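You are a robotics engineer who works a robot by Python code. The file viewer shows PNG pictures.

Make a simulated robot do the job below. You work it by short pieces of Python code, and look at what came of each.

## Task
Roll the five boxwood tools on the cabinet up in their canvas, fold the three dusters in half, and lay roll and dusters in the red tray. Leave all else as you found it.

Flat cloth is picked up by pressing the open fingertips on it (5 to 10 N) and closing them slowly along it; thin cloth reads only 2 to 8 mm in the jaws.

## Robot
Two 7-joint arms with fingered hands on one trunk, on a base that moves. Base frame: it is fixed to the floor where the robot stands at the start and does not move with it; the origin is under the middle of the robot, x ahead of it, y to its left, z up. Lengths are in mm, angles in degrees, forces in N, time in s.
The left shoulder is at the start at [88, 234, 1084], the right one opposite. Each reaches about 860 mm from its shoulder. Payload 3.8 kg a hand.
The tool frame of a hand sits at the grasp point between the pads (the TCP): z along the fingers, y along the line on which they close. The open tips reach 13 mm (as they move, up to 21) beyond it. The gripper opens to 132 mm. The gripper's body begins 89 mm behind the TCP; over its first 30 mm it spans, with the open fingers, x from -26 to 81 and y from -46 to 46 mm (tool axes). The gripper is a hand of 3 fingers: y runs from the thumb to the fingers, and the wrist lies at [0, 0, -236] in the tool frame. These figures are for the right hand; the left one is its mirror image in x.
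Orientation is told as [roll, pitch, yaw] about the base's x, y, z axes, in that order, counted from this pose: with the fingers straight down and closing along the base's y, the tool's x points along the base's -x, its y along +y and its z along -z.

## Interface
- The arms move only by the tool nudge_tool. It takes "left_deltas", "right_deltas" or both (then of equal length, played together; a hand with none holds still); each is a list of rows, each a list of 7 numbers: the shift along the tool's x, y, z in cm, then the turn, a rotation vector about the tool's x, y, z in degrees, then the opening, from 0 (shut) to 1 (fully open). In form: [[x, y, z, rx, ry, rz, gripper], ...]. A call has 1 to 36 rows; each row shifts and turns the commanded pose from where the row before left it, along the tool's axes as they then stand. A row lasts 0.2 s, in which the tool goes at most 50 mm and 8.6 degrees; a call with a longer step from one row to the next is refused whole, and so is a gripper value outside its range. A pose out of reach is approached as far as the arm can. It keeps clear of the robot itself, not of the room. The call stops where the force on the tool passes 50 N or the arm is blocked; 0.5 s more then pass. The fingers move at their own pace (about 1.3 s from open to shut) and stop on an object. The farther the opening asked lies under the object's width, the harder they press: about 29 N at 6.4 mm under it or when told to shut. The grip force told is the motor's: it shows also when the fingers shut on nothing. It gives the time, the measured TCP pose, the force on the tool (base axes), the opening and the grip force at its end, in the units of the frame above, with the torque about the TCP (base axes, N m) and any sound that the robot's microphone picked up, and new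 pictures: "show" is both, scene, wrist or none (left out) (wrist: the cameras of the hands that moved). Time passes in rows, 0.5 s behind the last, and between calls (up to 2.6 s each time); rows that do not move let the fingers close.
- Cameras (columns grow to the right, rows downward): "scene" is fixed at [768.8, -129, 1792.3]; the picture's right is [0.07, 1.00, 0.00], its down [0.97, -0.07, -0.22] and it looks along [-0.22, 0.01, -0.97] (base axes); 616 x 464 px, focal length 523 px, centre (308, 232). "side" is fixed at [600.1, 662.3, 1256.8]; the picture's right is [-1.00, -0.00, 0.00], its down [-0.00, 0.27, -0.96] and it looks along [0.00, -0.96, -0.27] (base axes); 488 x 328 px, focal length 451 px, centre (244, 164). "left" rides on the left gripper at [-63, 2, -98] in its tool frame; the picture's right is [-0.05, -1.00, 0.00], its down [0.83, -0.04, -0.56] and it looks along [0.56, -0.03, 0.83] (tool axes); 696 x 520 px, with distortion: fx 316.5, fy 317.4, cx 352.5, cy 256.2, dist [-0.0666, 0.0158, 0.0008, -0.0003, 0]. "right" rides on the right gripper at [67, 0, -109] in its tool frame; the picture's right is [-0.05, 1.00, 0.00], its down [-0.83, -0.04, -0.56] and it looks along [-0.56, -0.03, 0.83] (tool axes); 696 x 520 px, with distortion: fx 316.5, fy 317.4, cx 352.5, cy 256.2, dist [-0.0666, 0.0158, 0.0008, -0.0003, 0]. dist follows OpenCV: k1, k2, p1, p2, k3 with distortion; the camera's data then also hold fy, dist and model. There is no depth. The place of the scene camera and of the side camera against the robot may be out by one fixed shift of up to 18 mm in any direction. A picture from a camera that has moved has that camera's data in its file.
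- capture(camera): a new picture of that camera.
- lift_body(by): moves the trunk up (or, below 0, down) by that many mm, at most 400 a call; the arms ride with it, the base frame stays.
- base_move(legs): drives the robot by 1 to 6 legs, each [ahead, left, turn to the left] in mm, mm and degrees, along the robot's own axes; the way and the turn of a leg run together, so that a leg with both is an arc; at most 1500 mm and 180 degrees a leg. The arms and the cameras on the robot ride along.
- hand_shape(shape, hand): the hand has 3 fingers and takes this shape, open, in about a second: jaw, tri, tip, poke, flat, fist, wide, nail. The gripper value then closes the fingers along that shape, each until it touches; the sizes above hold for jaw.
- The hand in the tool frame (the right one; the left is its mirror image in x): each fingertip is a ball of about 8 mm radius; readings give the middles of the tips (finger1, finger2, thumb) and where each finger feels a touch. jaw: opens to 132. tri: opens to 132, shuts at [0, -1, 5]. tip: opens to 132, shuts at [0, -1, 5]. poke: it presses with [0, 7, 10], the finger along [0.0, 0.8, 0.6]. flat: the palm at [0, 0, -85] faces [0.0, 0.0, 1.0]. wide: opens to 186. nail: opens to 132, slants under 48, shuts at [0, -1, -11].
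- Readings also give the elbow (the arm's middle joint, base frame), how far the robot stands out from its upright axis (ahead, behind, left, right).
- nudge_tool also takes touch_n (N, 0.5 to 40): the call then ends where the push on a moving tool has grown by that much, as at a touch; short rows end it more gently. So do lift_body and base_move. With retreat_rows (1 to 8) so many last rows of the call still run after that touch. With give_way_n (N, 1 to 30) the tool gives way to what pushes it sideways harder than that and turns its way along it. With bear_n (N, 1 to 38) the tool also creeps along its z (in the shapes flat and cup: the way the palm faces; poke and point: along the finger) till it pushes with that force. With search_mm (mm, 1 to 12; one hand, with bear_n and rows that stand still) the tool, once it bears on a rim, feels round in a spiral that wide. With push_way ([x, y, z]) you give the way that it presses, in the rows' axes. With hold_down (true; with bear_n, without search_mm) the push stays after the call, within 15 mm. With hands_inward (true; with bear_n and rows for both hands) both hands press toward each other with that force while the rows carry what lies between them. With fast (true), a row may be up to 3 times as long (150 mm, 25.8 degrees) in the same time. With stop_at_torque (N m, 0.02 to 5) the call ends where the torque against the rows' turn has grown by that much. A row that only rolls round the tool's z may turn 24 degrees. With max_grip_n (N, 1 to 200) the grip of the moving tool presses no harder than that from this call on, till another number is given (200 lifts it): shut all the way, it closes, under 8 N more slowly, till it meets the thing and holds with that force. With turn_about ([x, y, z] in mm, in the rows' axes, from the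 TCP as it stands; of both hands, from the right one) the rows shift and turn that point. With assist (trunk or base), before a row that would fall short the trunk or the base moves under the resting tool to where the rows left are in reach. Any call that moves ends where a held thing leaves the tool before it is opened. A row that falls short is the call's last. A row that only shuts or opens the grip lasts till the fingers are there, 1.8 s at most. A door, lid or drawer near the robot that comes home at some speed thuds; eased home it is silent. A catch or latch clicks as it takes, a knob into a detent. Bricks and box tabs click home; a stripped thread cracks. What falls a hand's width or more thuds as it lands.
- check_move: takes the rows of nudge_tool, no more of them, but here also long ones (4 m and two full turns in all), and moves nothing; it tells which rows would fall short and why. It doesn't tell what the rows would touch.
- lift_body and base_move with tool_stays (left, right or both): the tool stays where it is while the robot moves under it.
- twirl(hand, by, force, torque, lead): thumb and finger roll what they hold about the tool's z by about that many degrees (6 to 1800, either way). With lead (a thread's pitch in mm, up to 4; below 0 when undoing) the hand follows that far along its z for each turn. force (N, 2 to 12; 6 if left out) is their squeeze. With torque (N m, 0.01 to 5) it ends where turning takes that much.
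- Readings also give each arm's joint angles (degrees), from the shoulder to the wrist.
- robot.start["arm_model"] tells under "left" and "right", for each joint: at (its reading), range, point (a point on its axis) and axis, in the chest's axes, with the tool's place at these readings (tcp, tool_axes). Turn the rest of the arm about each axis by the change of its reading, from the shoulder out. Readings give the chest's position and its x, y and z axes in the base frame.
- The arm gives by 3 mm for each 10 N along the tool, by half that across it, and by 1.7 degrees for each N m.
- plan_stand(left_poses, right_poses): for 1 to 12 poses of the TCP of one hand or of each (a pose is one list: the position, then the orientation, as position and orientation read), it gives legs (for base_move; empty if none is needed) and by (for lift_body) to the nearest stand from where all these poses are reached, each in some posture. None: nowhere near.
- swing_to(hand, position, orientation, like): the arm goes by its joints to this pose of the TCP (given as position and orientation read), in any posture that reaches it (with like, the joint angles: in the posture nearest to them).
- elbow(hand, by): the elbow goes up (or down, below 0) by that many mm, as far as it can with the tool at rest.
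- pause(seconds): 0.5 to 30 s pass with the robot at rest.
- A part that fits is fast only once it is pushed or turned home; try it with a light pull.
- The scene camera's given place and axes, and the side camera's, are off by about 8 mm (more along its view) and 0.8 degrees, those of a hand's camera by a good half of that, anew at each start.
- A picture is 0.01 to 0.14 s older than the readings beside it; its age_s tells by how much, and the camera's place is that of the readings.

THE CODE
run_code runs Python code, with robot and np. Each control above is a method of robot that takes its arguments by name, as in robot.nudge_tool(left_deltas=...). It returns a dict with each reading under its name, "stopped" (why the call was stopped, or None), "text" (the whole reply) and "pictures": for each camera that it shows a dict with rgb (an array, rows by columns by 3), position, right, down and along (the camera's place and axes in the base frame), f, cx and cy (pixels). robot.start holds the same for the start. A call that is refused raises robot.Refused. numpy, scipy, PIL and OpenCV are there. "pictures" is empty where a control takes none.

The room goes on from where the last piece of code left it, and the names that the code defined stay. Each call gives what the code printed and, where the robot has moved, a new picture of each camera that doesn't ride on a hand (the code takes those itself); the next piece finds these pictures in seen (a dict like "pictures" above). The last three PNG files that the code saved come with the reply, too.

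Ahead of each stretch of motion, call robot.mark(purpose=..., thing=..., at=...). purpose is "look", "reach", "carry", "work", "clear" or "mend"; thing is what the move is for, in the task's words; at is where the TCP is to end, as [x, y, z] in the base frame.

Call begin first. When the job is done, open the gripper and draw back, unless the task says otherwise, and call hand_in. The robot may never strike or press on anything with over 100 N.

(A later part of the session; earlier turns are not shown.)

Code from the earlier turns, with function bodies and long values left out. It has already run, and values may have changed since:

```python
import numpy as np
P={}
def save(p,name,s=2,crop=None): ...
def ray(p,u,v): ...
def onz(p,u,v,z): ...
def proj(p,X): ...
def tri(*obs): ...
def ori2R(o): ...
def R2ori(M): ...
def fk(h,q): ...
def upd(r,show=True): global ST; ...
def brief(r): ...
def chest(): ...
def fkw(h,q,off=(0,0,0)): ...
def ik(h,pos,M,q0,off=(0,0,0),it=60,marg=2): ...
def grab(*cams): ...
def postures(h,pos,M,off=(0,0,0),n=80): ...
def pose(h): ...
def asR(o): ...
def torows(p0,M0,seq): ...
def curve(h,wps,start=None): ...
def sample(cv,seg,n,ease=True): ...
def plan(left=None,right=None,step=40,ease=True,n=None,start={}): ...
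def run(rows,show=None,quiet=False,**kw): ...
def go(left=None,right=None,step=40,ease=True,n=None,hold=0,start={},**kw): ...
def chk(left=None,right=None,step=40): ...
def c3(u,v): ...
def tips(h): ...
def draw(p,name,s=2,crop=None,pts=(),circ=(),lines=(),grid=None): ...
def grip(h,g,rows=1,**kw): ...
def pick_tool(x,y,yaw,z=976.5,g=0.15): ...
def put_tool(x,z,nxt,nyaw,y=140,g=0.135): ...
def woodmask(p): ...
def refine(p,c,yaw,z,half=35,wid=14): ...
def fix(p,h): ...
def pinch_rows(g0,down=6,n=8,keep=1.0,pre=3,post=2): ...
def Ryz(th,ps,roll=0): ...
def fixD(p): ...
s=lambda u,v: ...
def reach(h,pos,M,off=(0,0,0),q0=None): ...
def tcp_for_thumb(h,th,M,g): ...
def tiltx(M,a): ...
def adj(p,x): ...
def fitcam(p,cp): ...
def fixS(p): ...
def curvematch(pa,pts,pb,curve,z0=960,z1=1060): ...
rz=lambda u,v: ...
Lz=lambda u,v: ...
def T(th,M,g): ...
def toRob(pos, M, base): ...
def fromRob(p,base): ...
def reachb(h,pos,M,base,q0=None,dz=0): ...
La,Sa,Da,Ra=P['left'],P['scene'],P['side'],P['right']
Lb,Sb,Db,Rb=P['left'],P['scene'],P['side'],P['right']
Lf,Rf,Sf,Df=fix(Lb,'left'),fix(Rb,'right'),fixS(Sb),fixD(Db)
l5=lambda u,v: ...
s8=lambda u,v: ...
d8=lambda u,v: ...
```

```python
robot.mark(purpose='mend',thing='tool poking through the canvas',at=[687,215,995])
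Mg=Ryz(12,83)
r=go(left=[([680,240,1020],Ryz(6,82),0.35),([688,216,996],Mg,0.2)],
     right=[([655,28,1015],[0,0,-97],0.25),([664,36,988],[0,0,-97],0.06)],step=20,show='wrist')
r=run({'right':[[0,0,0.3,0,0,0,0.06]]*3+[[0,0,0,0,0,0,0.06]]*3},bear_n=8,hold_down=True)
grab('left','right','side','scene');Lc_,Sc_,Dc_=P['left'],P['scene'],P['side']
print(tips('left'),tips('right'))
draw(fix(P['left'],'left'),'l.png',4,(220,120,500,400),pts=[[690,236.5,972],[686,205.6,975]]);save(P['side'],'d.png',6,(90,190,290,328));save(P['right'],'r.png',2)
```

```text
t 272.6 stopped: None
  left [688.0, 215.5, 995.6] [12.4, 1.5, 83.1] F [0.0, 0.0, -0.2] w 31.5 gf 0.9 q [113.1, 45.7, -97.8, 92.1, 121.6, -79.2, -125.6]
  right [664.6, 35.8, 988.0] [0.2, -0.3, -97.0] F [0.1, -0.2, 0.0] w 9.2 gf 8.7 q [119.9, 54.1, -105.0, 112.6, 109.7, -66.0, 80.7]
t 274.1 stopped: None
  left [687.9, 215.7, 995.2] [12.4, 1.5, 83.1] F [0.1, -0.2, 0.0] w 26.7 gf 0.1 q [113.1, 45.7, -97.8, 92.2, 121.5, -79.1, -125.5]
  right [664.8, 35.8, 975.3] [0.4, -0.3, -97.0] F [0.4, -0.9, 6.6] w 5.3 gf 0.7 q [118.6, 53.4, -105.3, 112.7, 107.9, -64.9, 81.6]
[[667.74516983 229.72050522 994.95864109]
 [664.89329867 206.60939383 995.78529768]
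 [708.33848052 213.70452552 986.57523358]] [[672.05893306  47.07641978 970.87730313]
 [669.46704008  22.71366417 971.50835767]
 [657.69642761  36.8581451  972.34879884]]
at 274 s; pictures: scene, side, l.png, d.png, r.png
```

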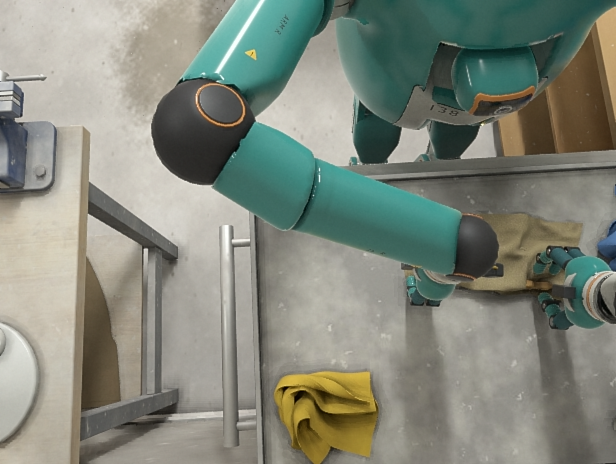

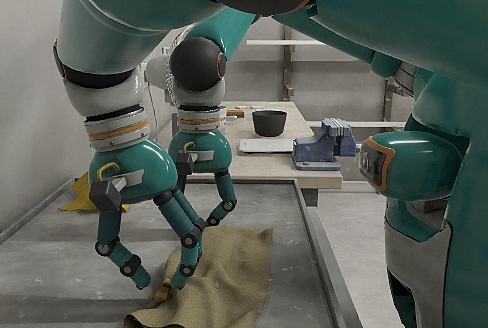

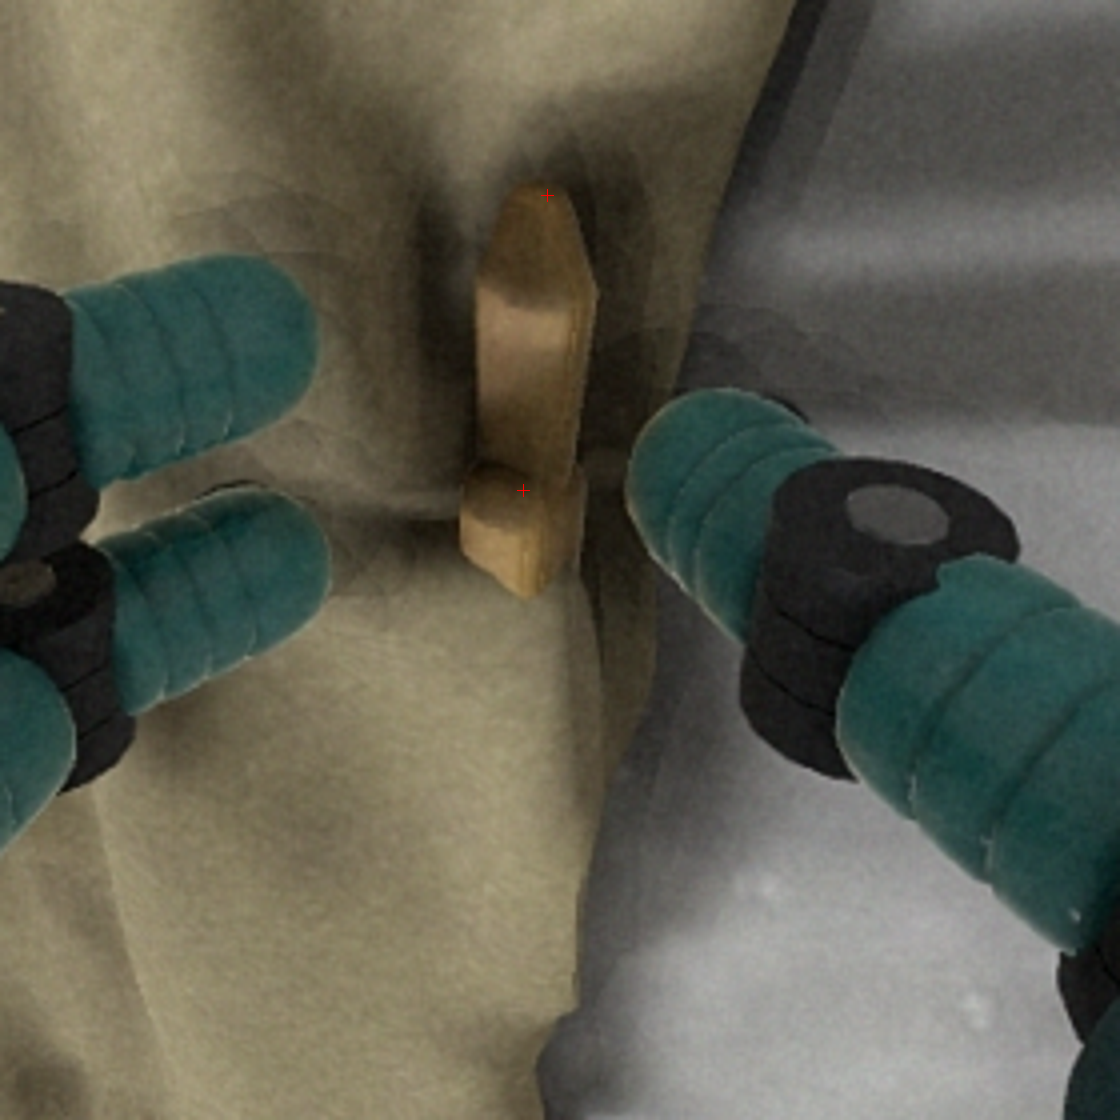

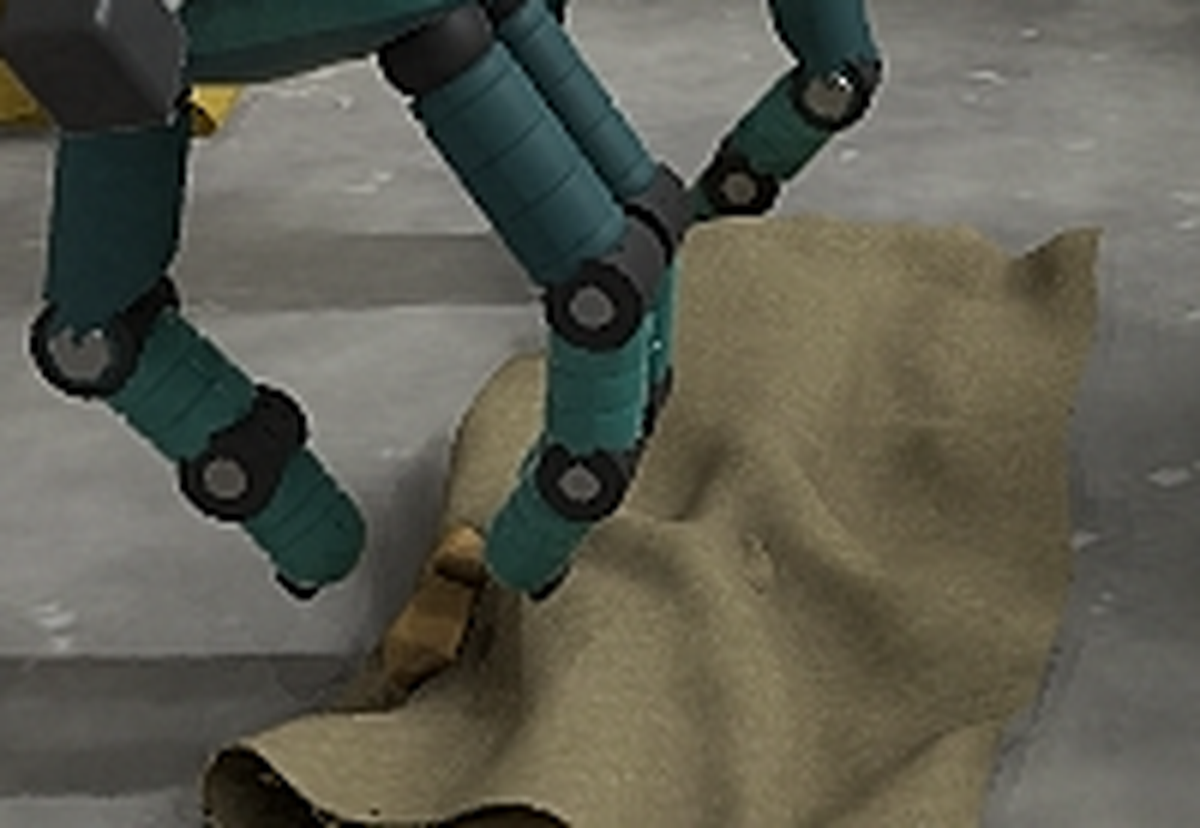

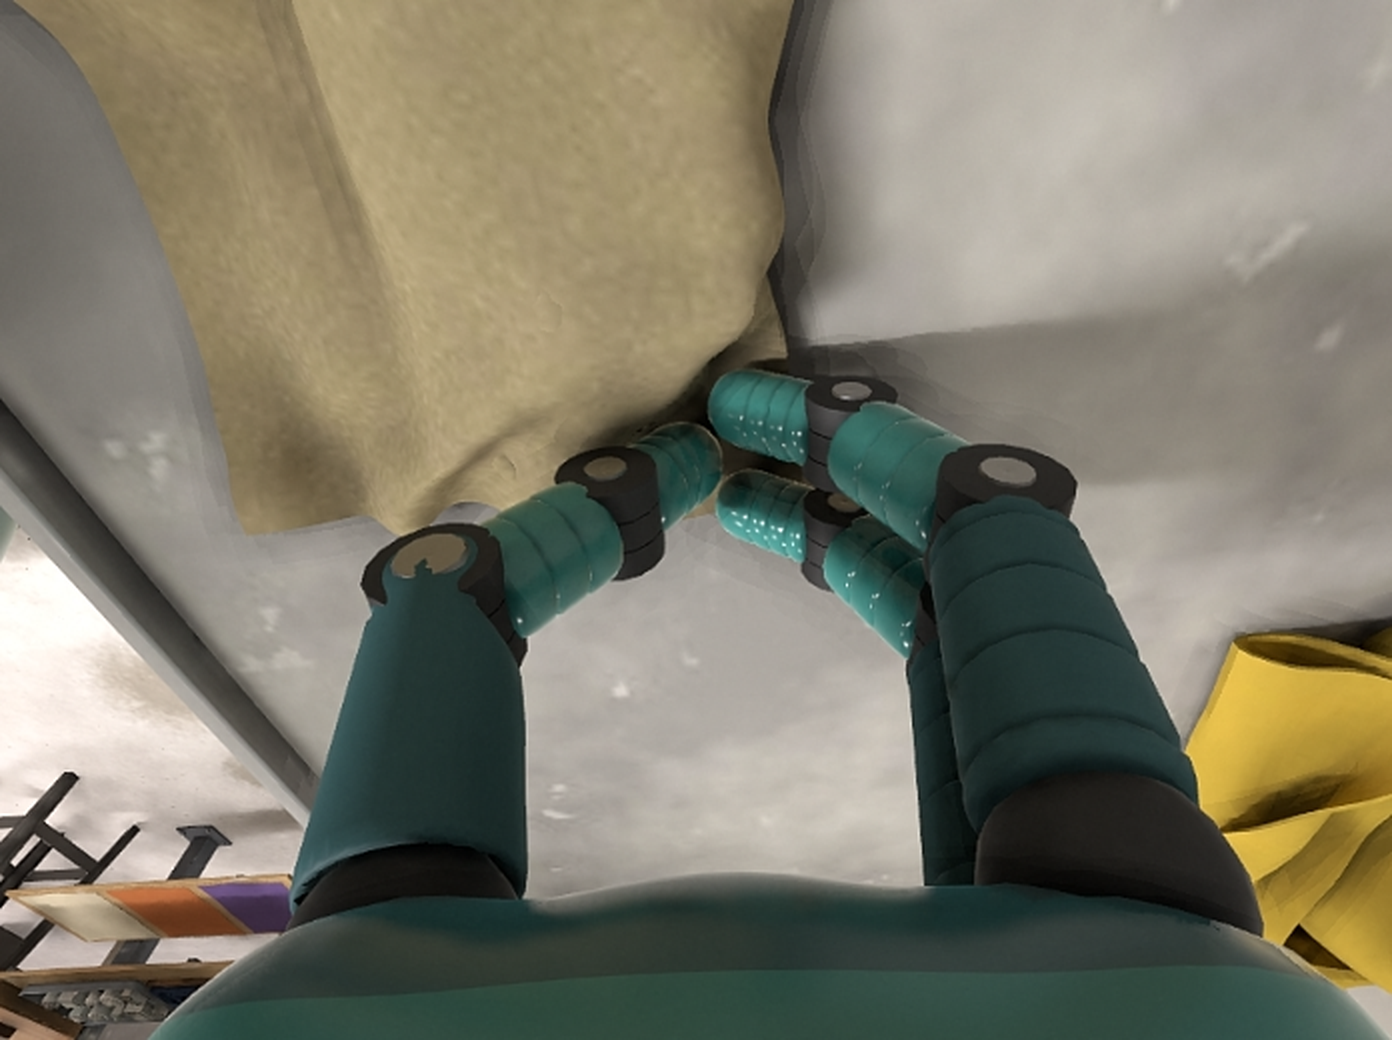

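```python
l4=lambda u,v:(220+u/4-.5,120+v/4-.5)
print(tri((Lf,*l5(612,515)),(fix(Lc_,'left'),*l4(540,190))),tri((Lf,*l5(605,835)),(fix(Lc_,'left'),*l4(528,597))))
robot.mark(purpose='mend',thing='tool poking through the canvas',at=[688,217,977])
r=go(left=[([688.5,217,985],Mg,0.16),([688.5,217,976.5],Mg,0.16)],step=6,ease=False,touch_n=3,show='wrist')
print(tips('left'));print([l for l in r['text'].split('\n') if 'left_touch' in l or 'left_fingert' in l])
grab('side');save(P['left'],'l.png',4,(220,120,500,400));save(P['side'],'d.png',6,(90,190,290,328))
```

```text
(array([689.1, 236.7, 971.3]), [0.1, 0.1]) (array([685.5, 191.8, 975.7]), [0.3, 0.3])
t 275.7 stopped: stopped in row 4 (left hand): the force on the tool changed by as much as was asked; the commanded pose now lies on the row's line, as far along as the tool got
  left [688.2, 217.5, 979.5] [11.9, 1.6, 83.1] F [0.2, 0.2, 1.7] w 21.2 gf 0.1 q [111.4, 45.6, -98.1, 92.9, 119.6, -77.5, -125.1]
  right [664.8, 35.9, 975.3] [0.4, -0.3, -97.0] F [0.1, -1.1, 8.0] w 5.1 gf 0.5 q [118.5, 53.4, -105.3, 112.7, 107.9, -64.9, 81.6]
[[670.60792939 231.69023132 978.40164367]
 [667.25936558 208.00744698 978.25049324]
 [705.7342776  214.85026896 971.48388908]]
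['left_fingertips: [[-12.0, 18.6, 4.7], [11.9, 18.9, 5.6], [0.3, -19.0, 4.2]]']
at 276 s; pictures: scene, side, l.png, d.png
```

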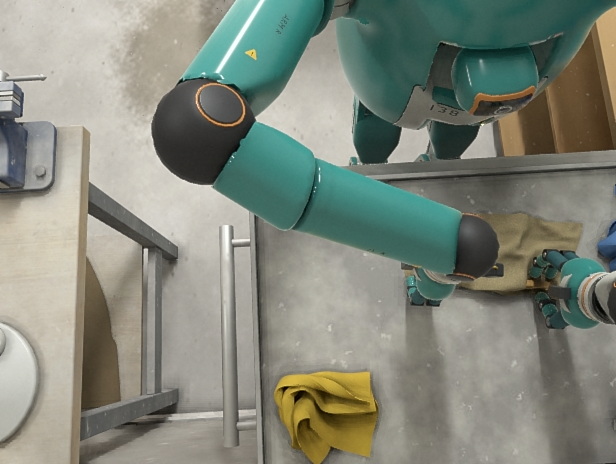

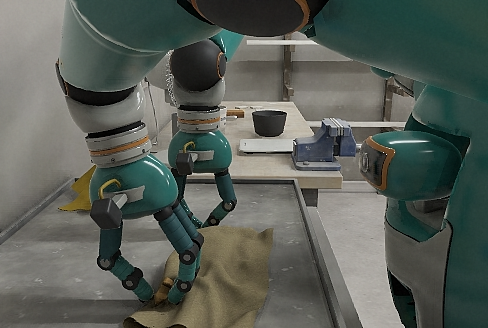

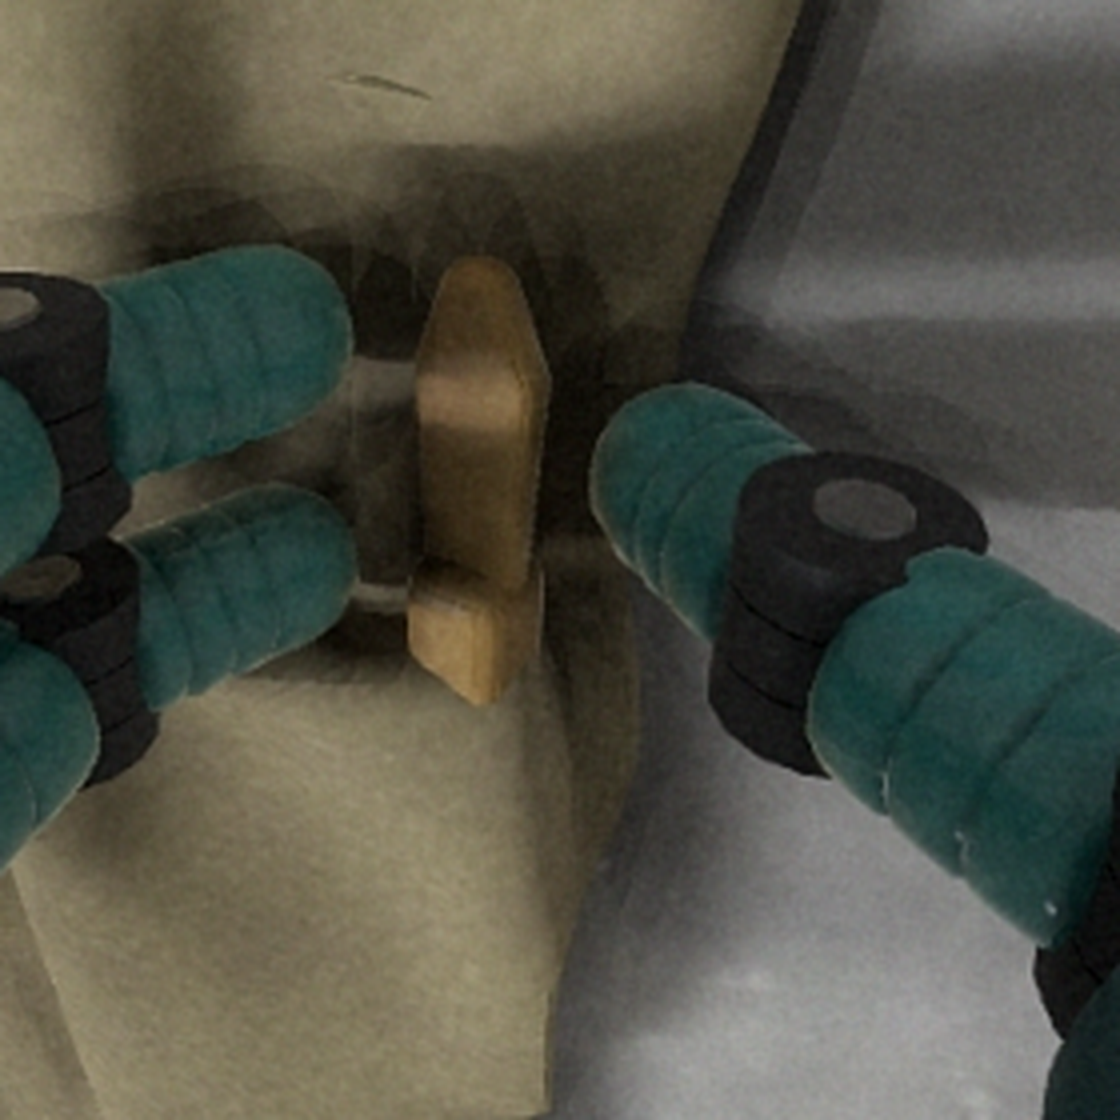

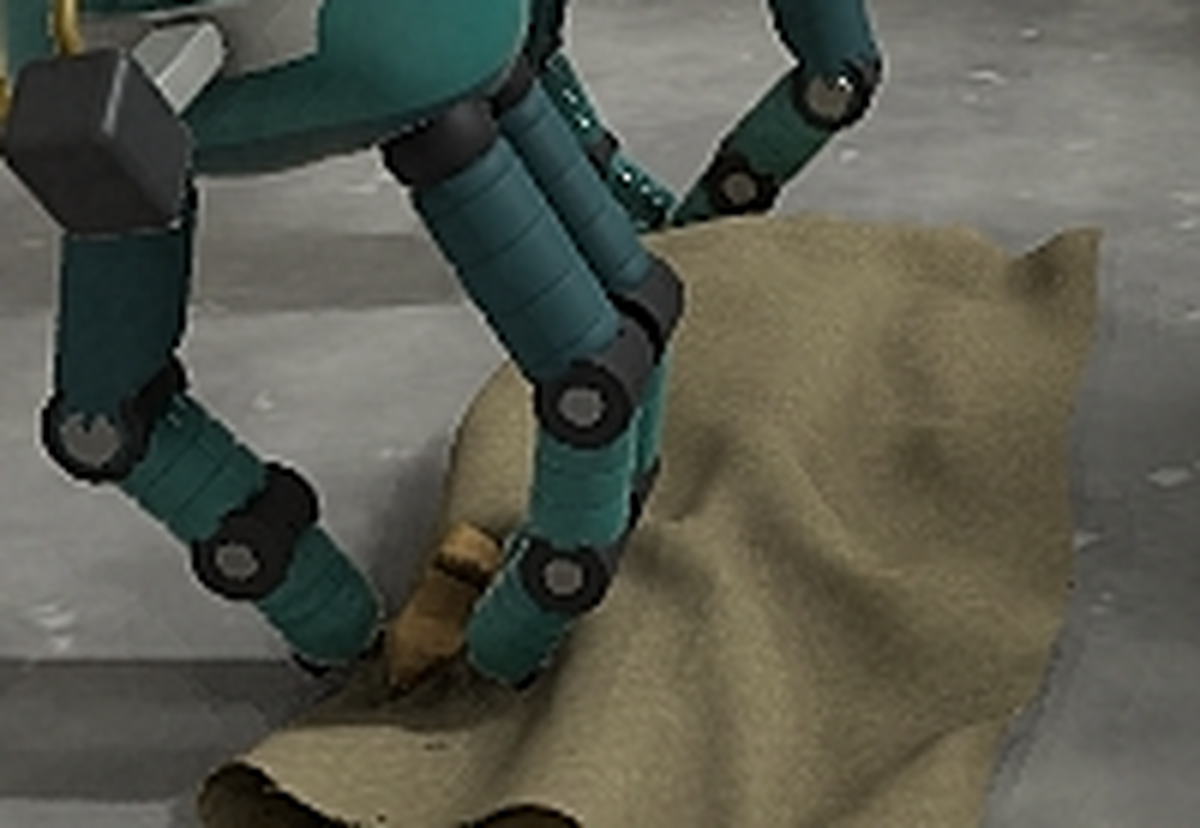

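```python
robot.mark(purpose='mend',thing='tool poking through the canvas',at=[690,232,983])
r=go(left=[([689,215,979],Mg,0.0)],n=5,ease=False,hold=2,max_grip_n=15,show='wrist')
print(tips('left'));print([l for l in r['text'].split('\n') if 'left_touch' in l or 'left_fingert' in l])
save(P['left'],'l0.png',4,(220,120,500,400))
r=go(left=[([690.8,230,983],Mg,0.0)],n=5,hold=2,show='wrist')
print(tips('left'));print([l for l in r['text'].split('\n') if 'left_touch' in l or 'left_fingert' in l or 'mean' in l])
grab('side');save(P['left'],'l.png',3,(200,120,520,460));save(P['side'],'d.png',6,(90,190,290,328))
```

```text
t 278.2 stopped: None
  left [689.1, 214.7, 979.8] [11.9, 1.1, 83.1] F [-0.3, 0.6, 2.6] w 12.4 gf 4.9 q [111.6, 44.9, -98.0, 92.3, 119.5, -77.9, -124.8]
  right [664.8, 35.9, 975.3] [0.4, -0.3, -97.0] F [0.3, -1.0, 7.2] w 5.1 gf 0.8 q [118.5, 53.4, -105.3, 112.7, 107.8, -64.9, 81.6]
[[678.9656467  228.27255642 977.42922053]
 [672.21418267 204.8459274  979.32415744]
 [700.17720703 212.96033105 974.78811051]]
['left_fingertips: [[-12.3, 11.0, 4.5], [11.8, 15.1, 3.9], [0.3, -12.0, 2.6]]', 'left_touch: [[-11.7, 5.8, 9.1], -, [-0.6, -5.0, 5.7]]']
t 280.4 stopped: stopped in row 6 (left hand): the held thing left the tool; the commanded pose is now the measured one
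  left [690.7, 229.3, 981.5] [11.8, 1.1, 83.1] F [0.1, 0.0, 0.0] w 0.0 gf 0.0 q [111.2, 47.1, -97.9, 93.4, 119.0, -78.4, -125.8]
  right [664.9, 35.9, 975.3] [0.4, -0.3, -97.0] F [-0.1, -0.7, 7.0] w 5.1 gf 1.0 q [118.5, 53.4, -105.3, 112.7, 107.9, -64.9, 81.6]
[[683.79217317 242.04380762 977.30389517]
 [678.80660999 218.08991767 978.61359596]
 [697.83662893 227.92917302 976.1121098 ]]
['left_fingertips: [[-11.9, 7.4, 5.6], [12.5, 9.6, 5.2], [0.4, -8.2, 3.8]]']
at 281 s; pictures: scene, side, l0.png, l.png, d.png
```

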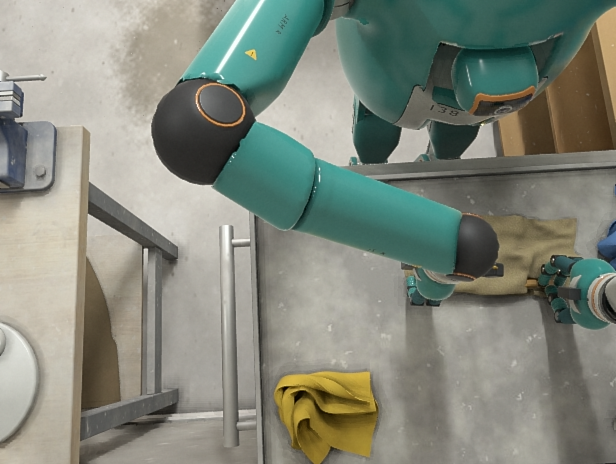

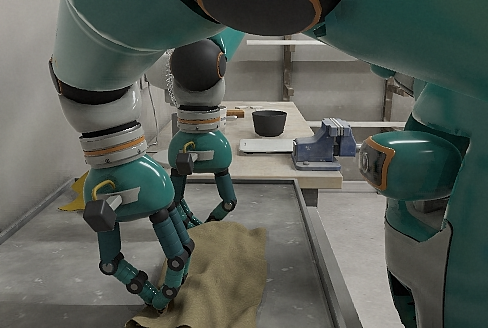

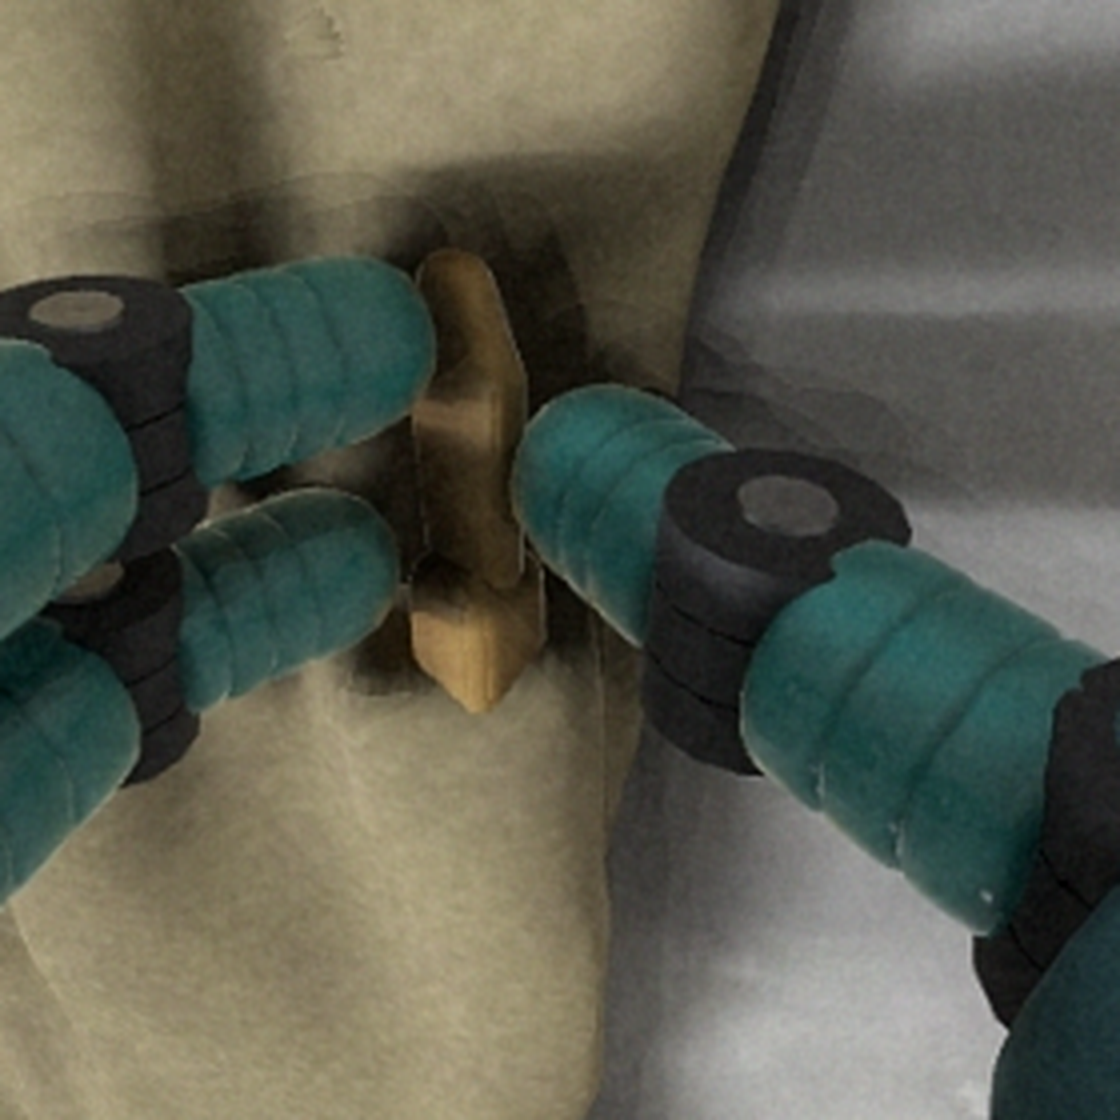

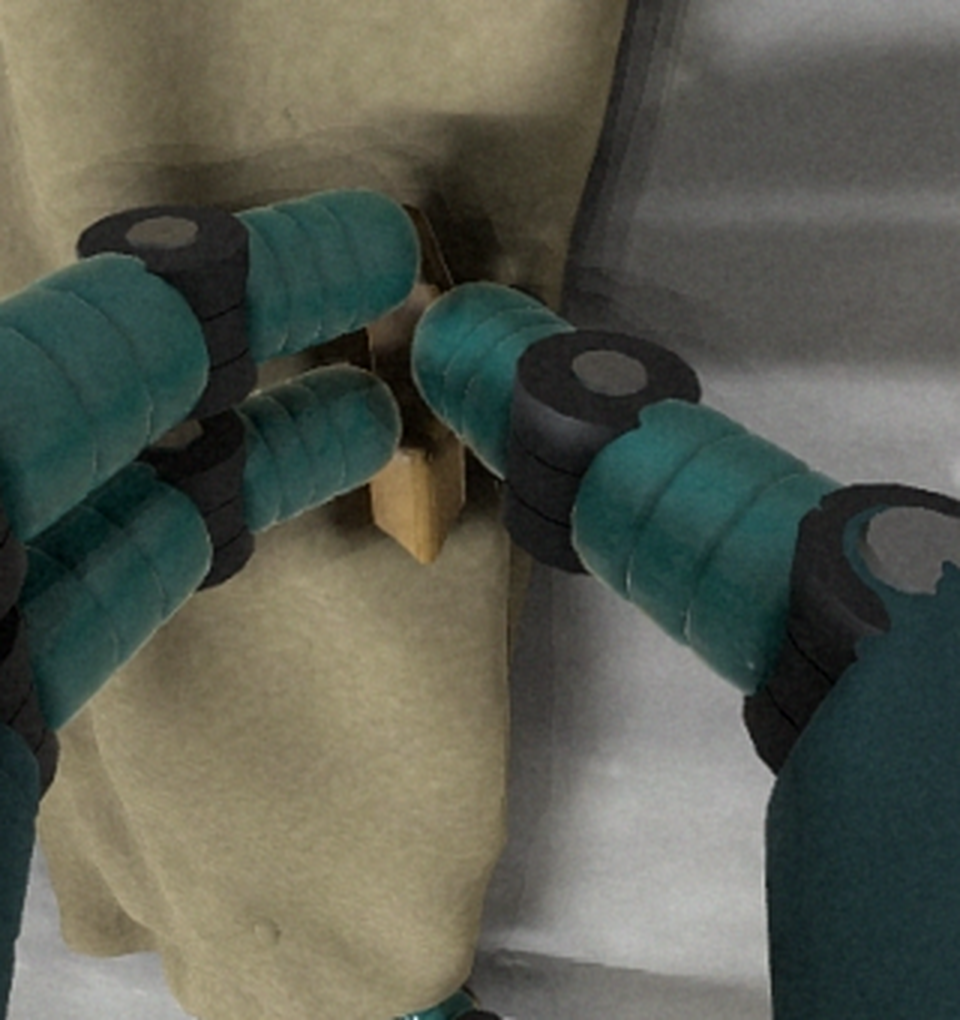

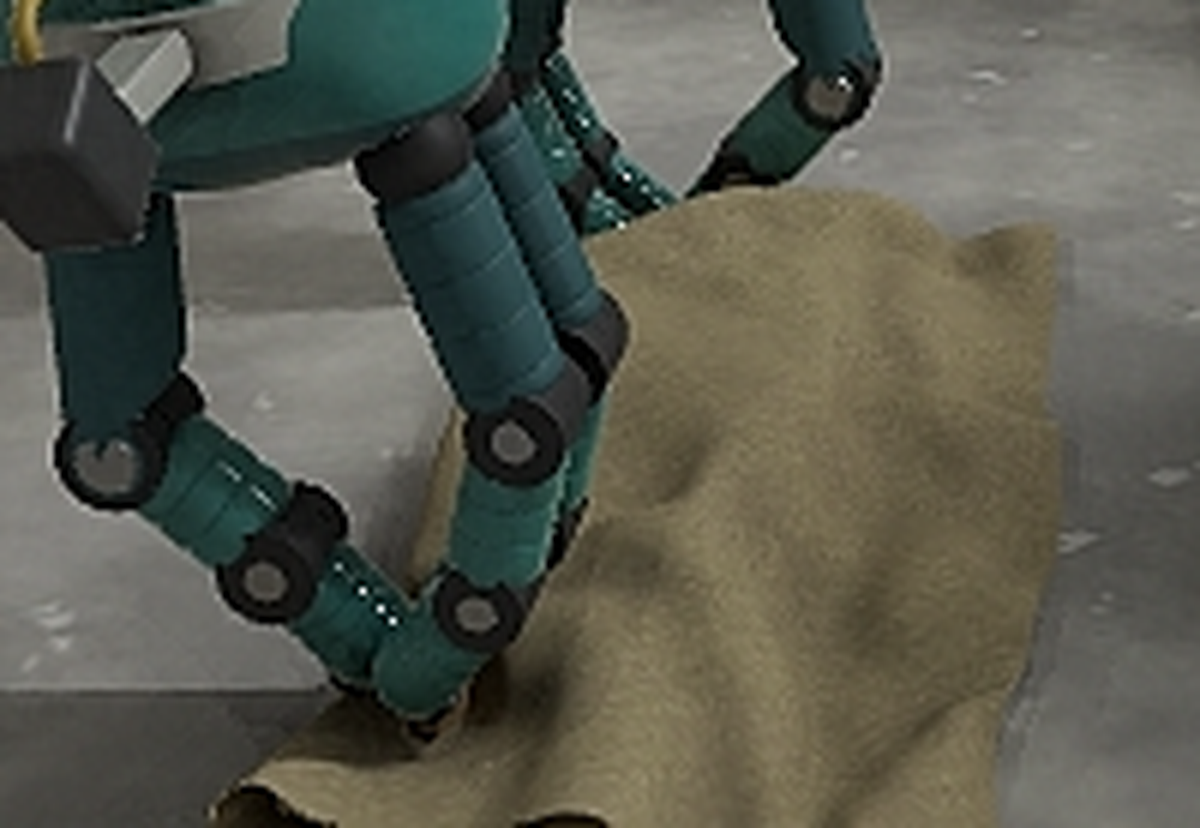

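```python
Ld=P['left']
robot.mark(purpose='mend',thing='tool poking through the canvas',at=[692,230,990])
r=go(left=[([692,230,990],Ryz(10,84),0.2)],n=4,hold=1,show='wrist')
grab('side','scene','right');Le,Se,De=P['left'],P['scene'],P['side']
draw(fix(Le,'left'),'l.png',4,(220,120,500,400),grid=(970,range(660,721,10),range(190,271,10)));save(De,'d.png',6,(90,190,290,328));draw(fixS(Se),'s.png',8,(440,205,600,315),grid=(970,range(500,801,25),range(-50,401,25)))
```

```text
t 282.0 stopped: None
  left [691.7, 229.9, 989.5] [10.0, 1.0, 84.1] F [-0.1, 0.0, 0.0] w 25.5 gf 0.1 q [112.1, 48.2, -97.6, 95.0, 118.2, -77.8, -123.8]
  right [664.9, 36.0, 975.3] [0.4, -0.4, -97.0] F [-0.1, -1.1, 7.2] w 5.1 gf 0.3 q [118.5, 53.4, -105.3, 112.7, 107.9, -65.0, 81.6]
at 282 s; pictures: scene, side, l.png, d.png, s.png
```

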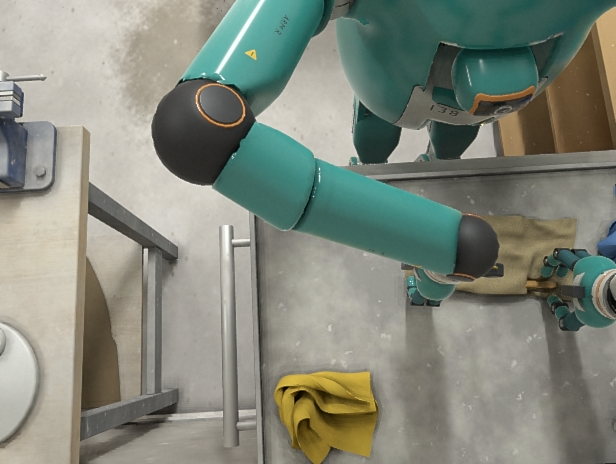

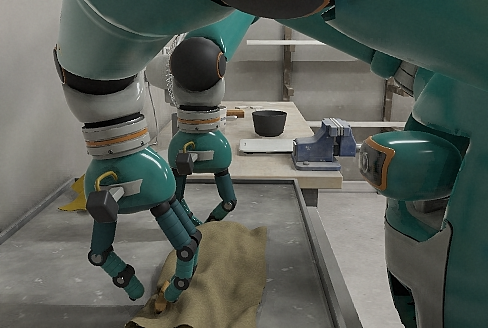

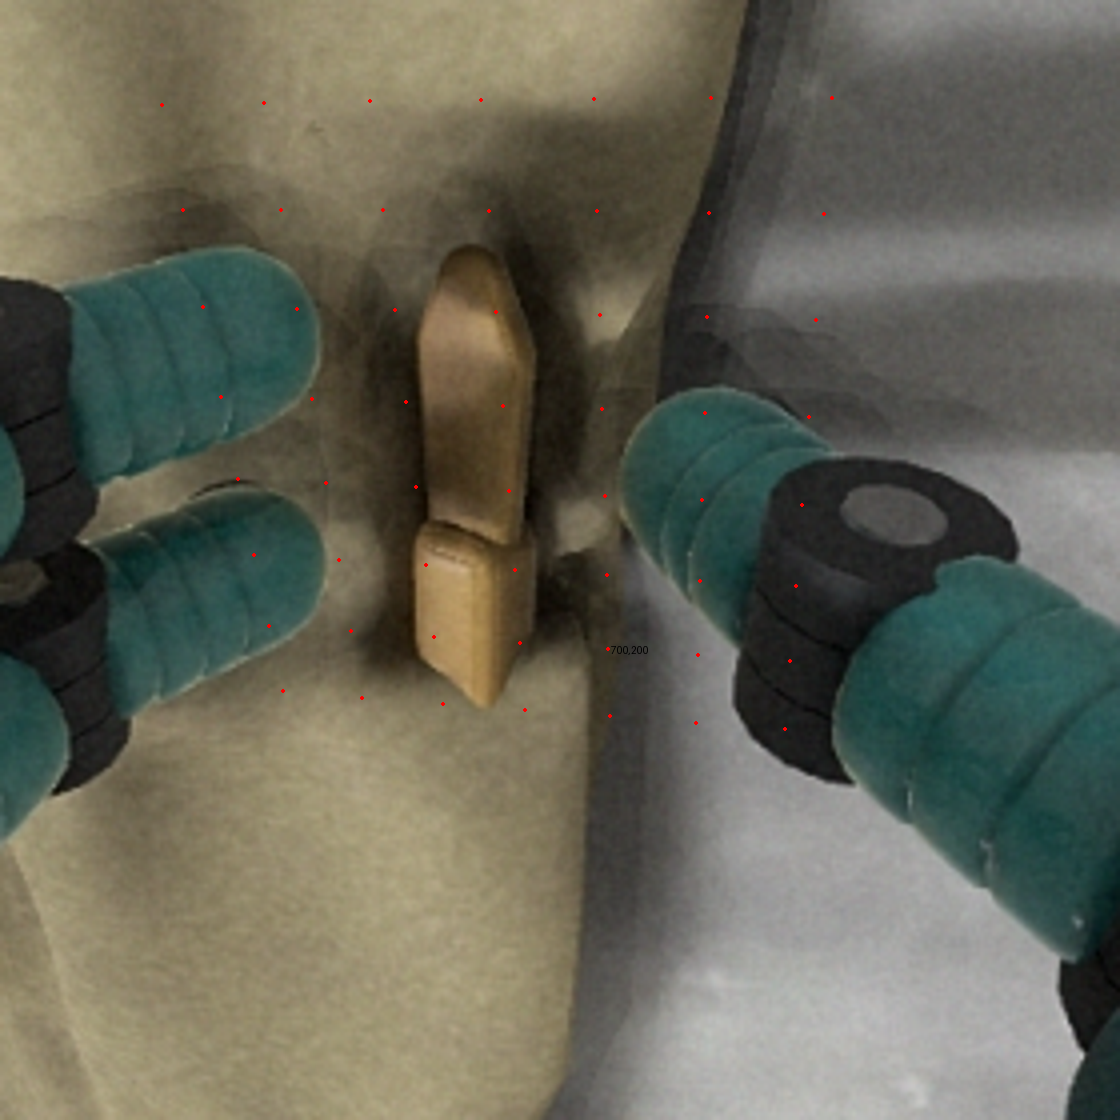

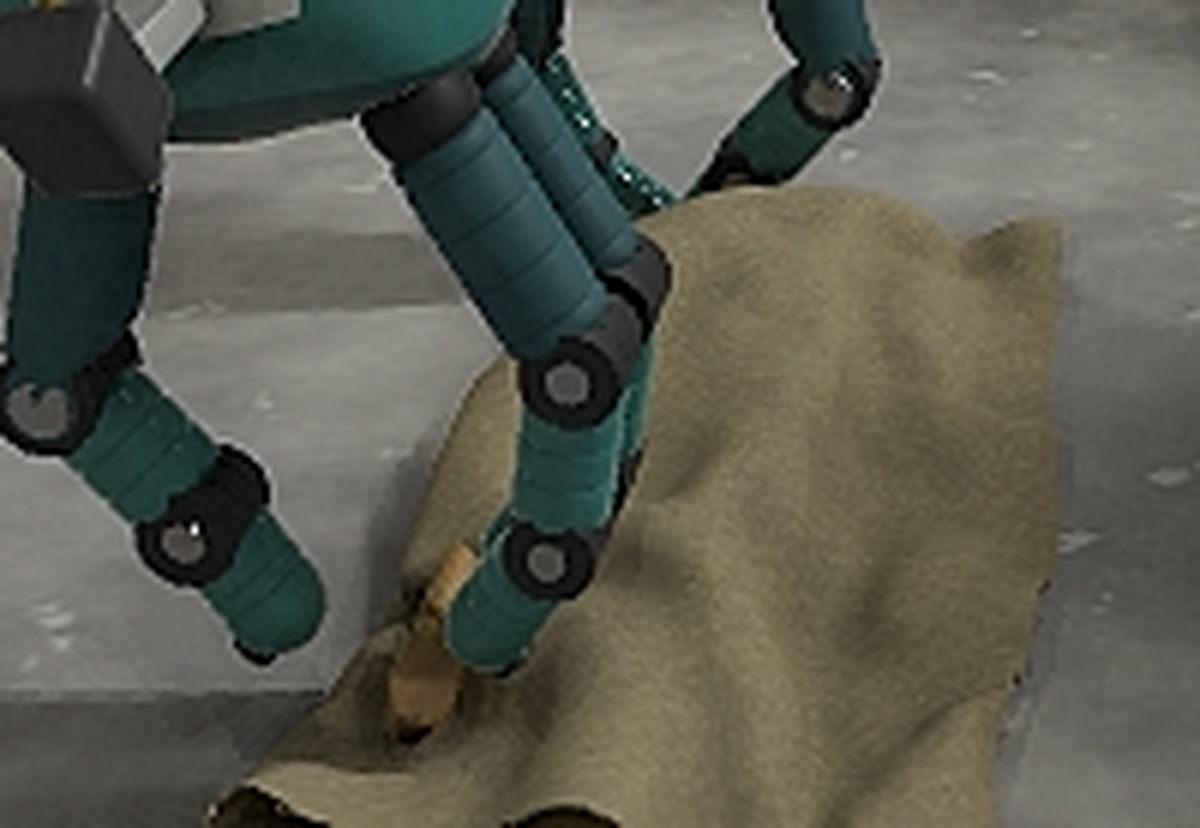

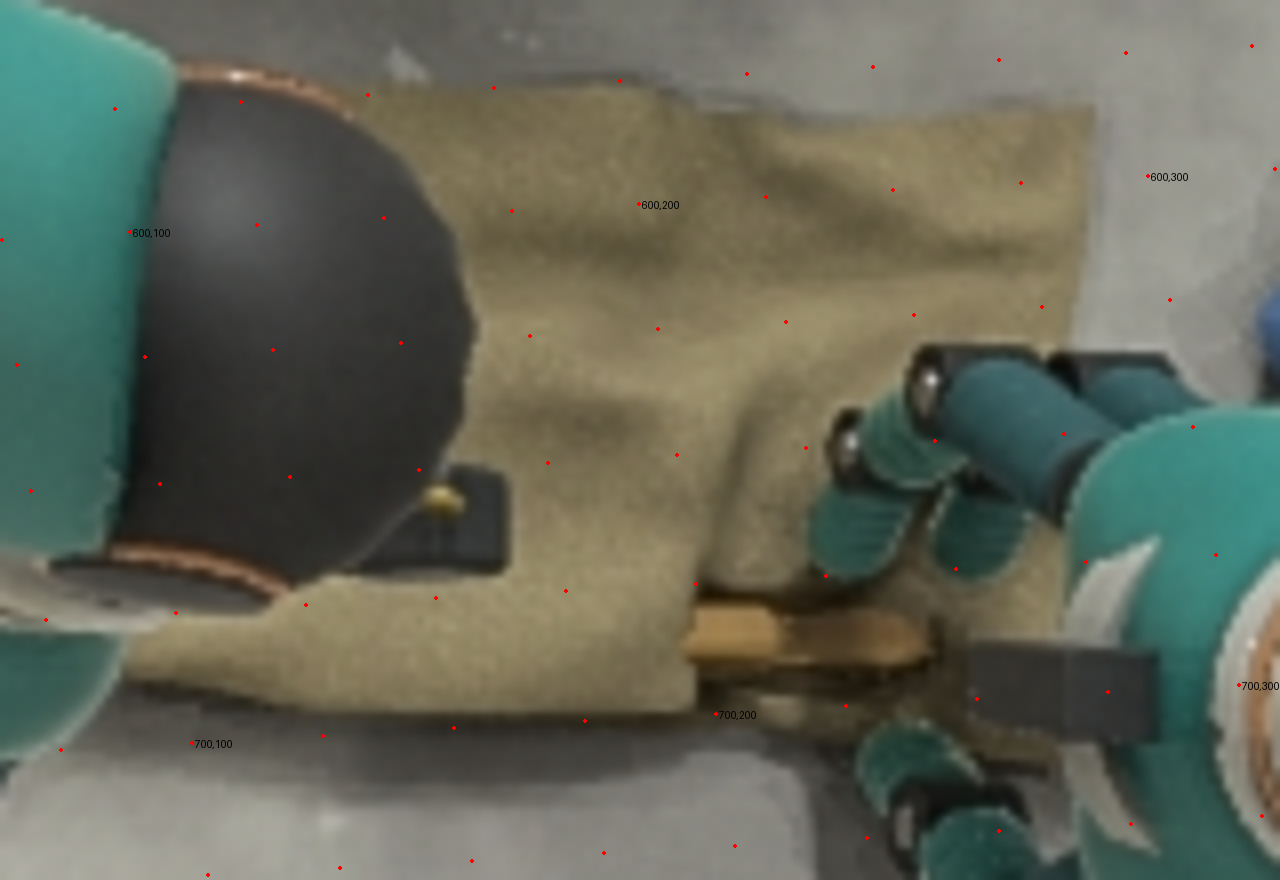

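```python
robot.mark(purpose='mend',thing='tool poking through the canvas',at=[689,229,976.5])
Mg=Ryz(15,85)
r=go(left=[([689.5,229,982],Mg,0.15),([689,229,976.5],Mg,0.14)],n=4,ease=False,touch_n=6)
print(tips('left'))
r=go(left=[([688.5,229,976],Mg,0.0)],n=4,ease=False,hold=4,max_grip_n=15,show='wrist')
print(tips('left'));print([l for l in r['text'].split('\n') if 'left_touch' in l or 'left_fingert' in l])
grab('side');save(P['left'],'l.png',4,(220,120,500,400));save(P['side'],'d.png',6,(90,190,290,328))
```

```text
t 283.4 stopped: None
  left [689.5, 229.0, 976.4] [14.8, 1.1, 85.0] F [0.1, 0.2, 0.8] w 17.9 gf 0.1 q [109.6, 45.9, -97.3, 90.6, 120.7, -80.4, -125.8]
  right [664.9, 36.0, 975.3] [0.4, -0.3, -97.0] F [-0.3, -1.0, 7.4] w 5.1 gf 0.7 q [118.5, 53.4, -105.3, 112.7, 107.9, -64.9, 81.6]
[[674.38816034 242.34465796 975.07621528]
 [671.7482869  217.78035275 975.2658935 ]
 [703.1990398  226.86835531 969.65890221]]
t 285.5 stopped: None
  left [688.6, 228.6, 976.5] [15.0, 1.4, 85.3] F [0.4, 0.1, 2.6] w 2.1 gf 13.3 q [109.4, 46.1, -97.1, 90.6, 121.0, -80.3, -125.8]
  right [664.9, 36.0, 975.3] [0.4, -0.3, -97.0] F [0.0, -1.0, 7.2] w 5.1 gf 0.7 q [118.5, 53.4, -105.3, 112.6, 107.8, -65.0, 81.6]
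[[684.29427121 241.65719399 974.72788694]
 [682.06941122 217.35388925 974.86708752]
 [692.20959353 228.97180736 975.1134237 ]]
['left_fingertips: [[-12.7, 4.8, 2.8], [11.7, 4.9, 3.3], [-0.7, -3.8, 0.4]]', 'left_touch: [-, [12.5, 2.2, 9.4], -]']
at 286 s; pictures: scene, side, l.png, d.png
```

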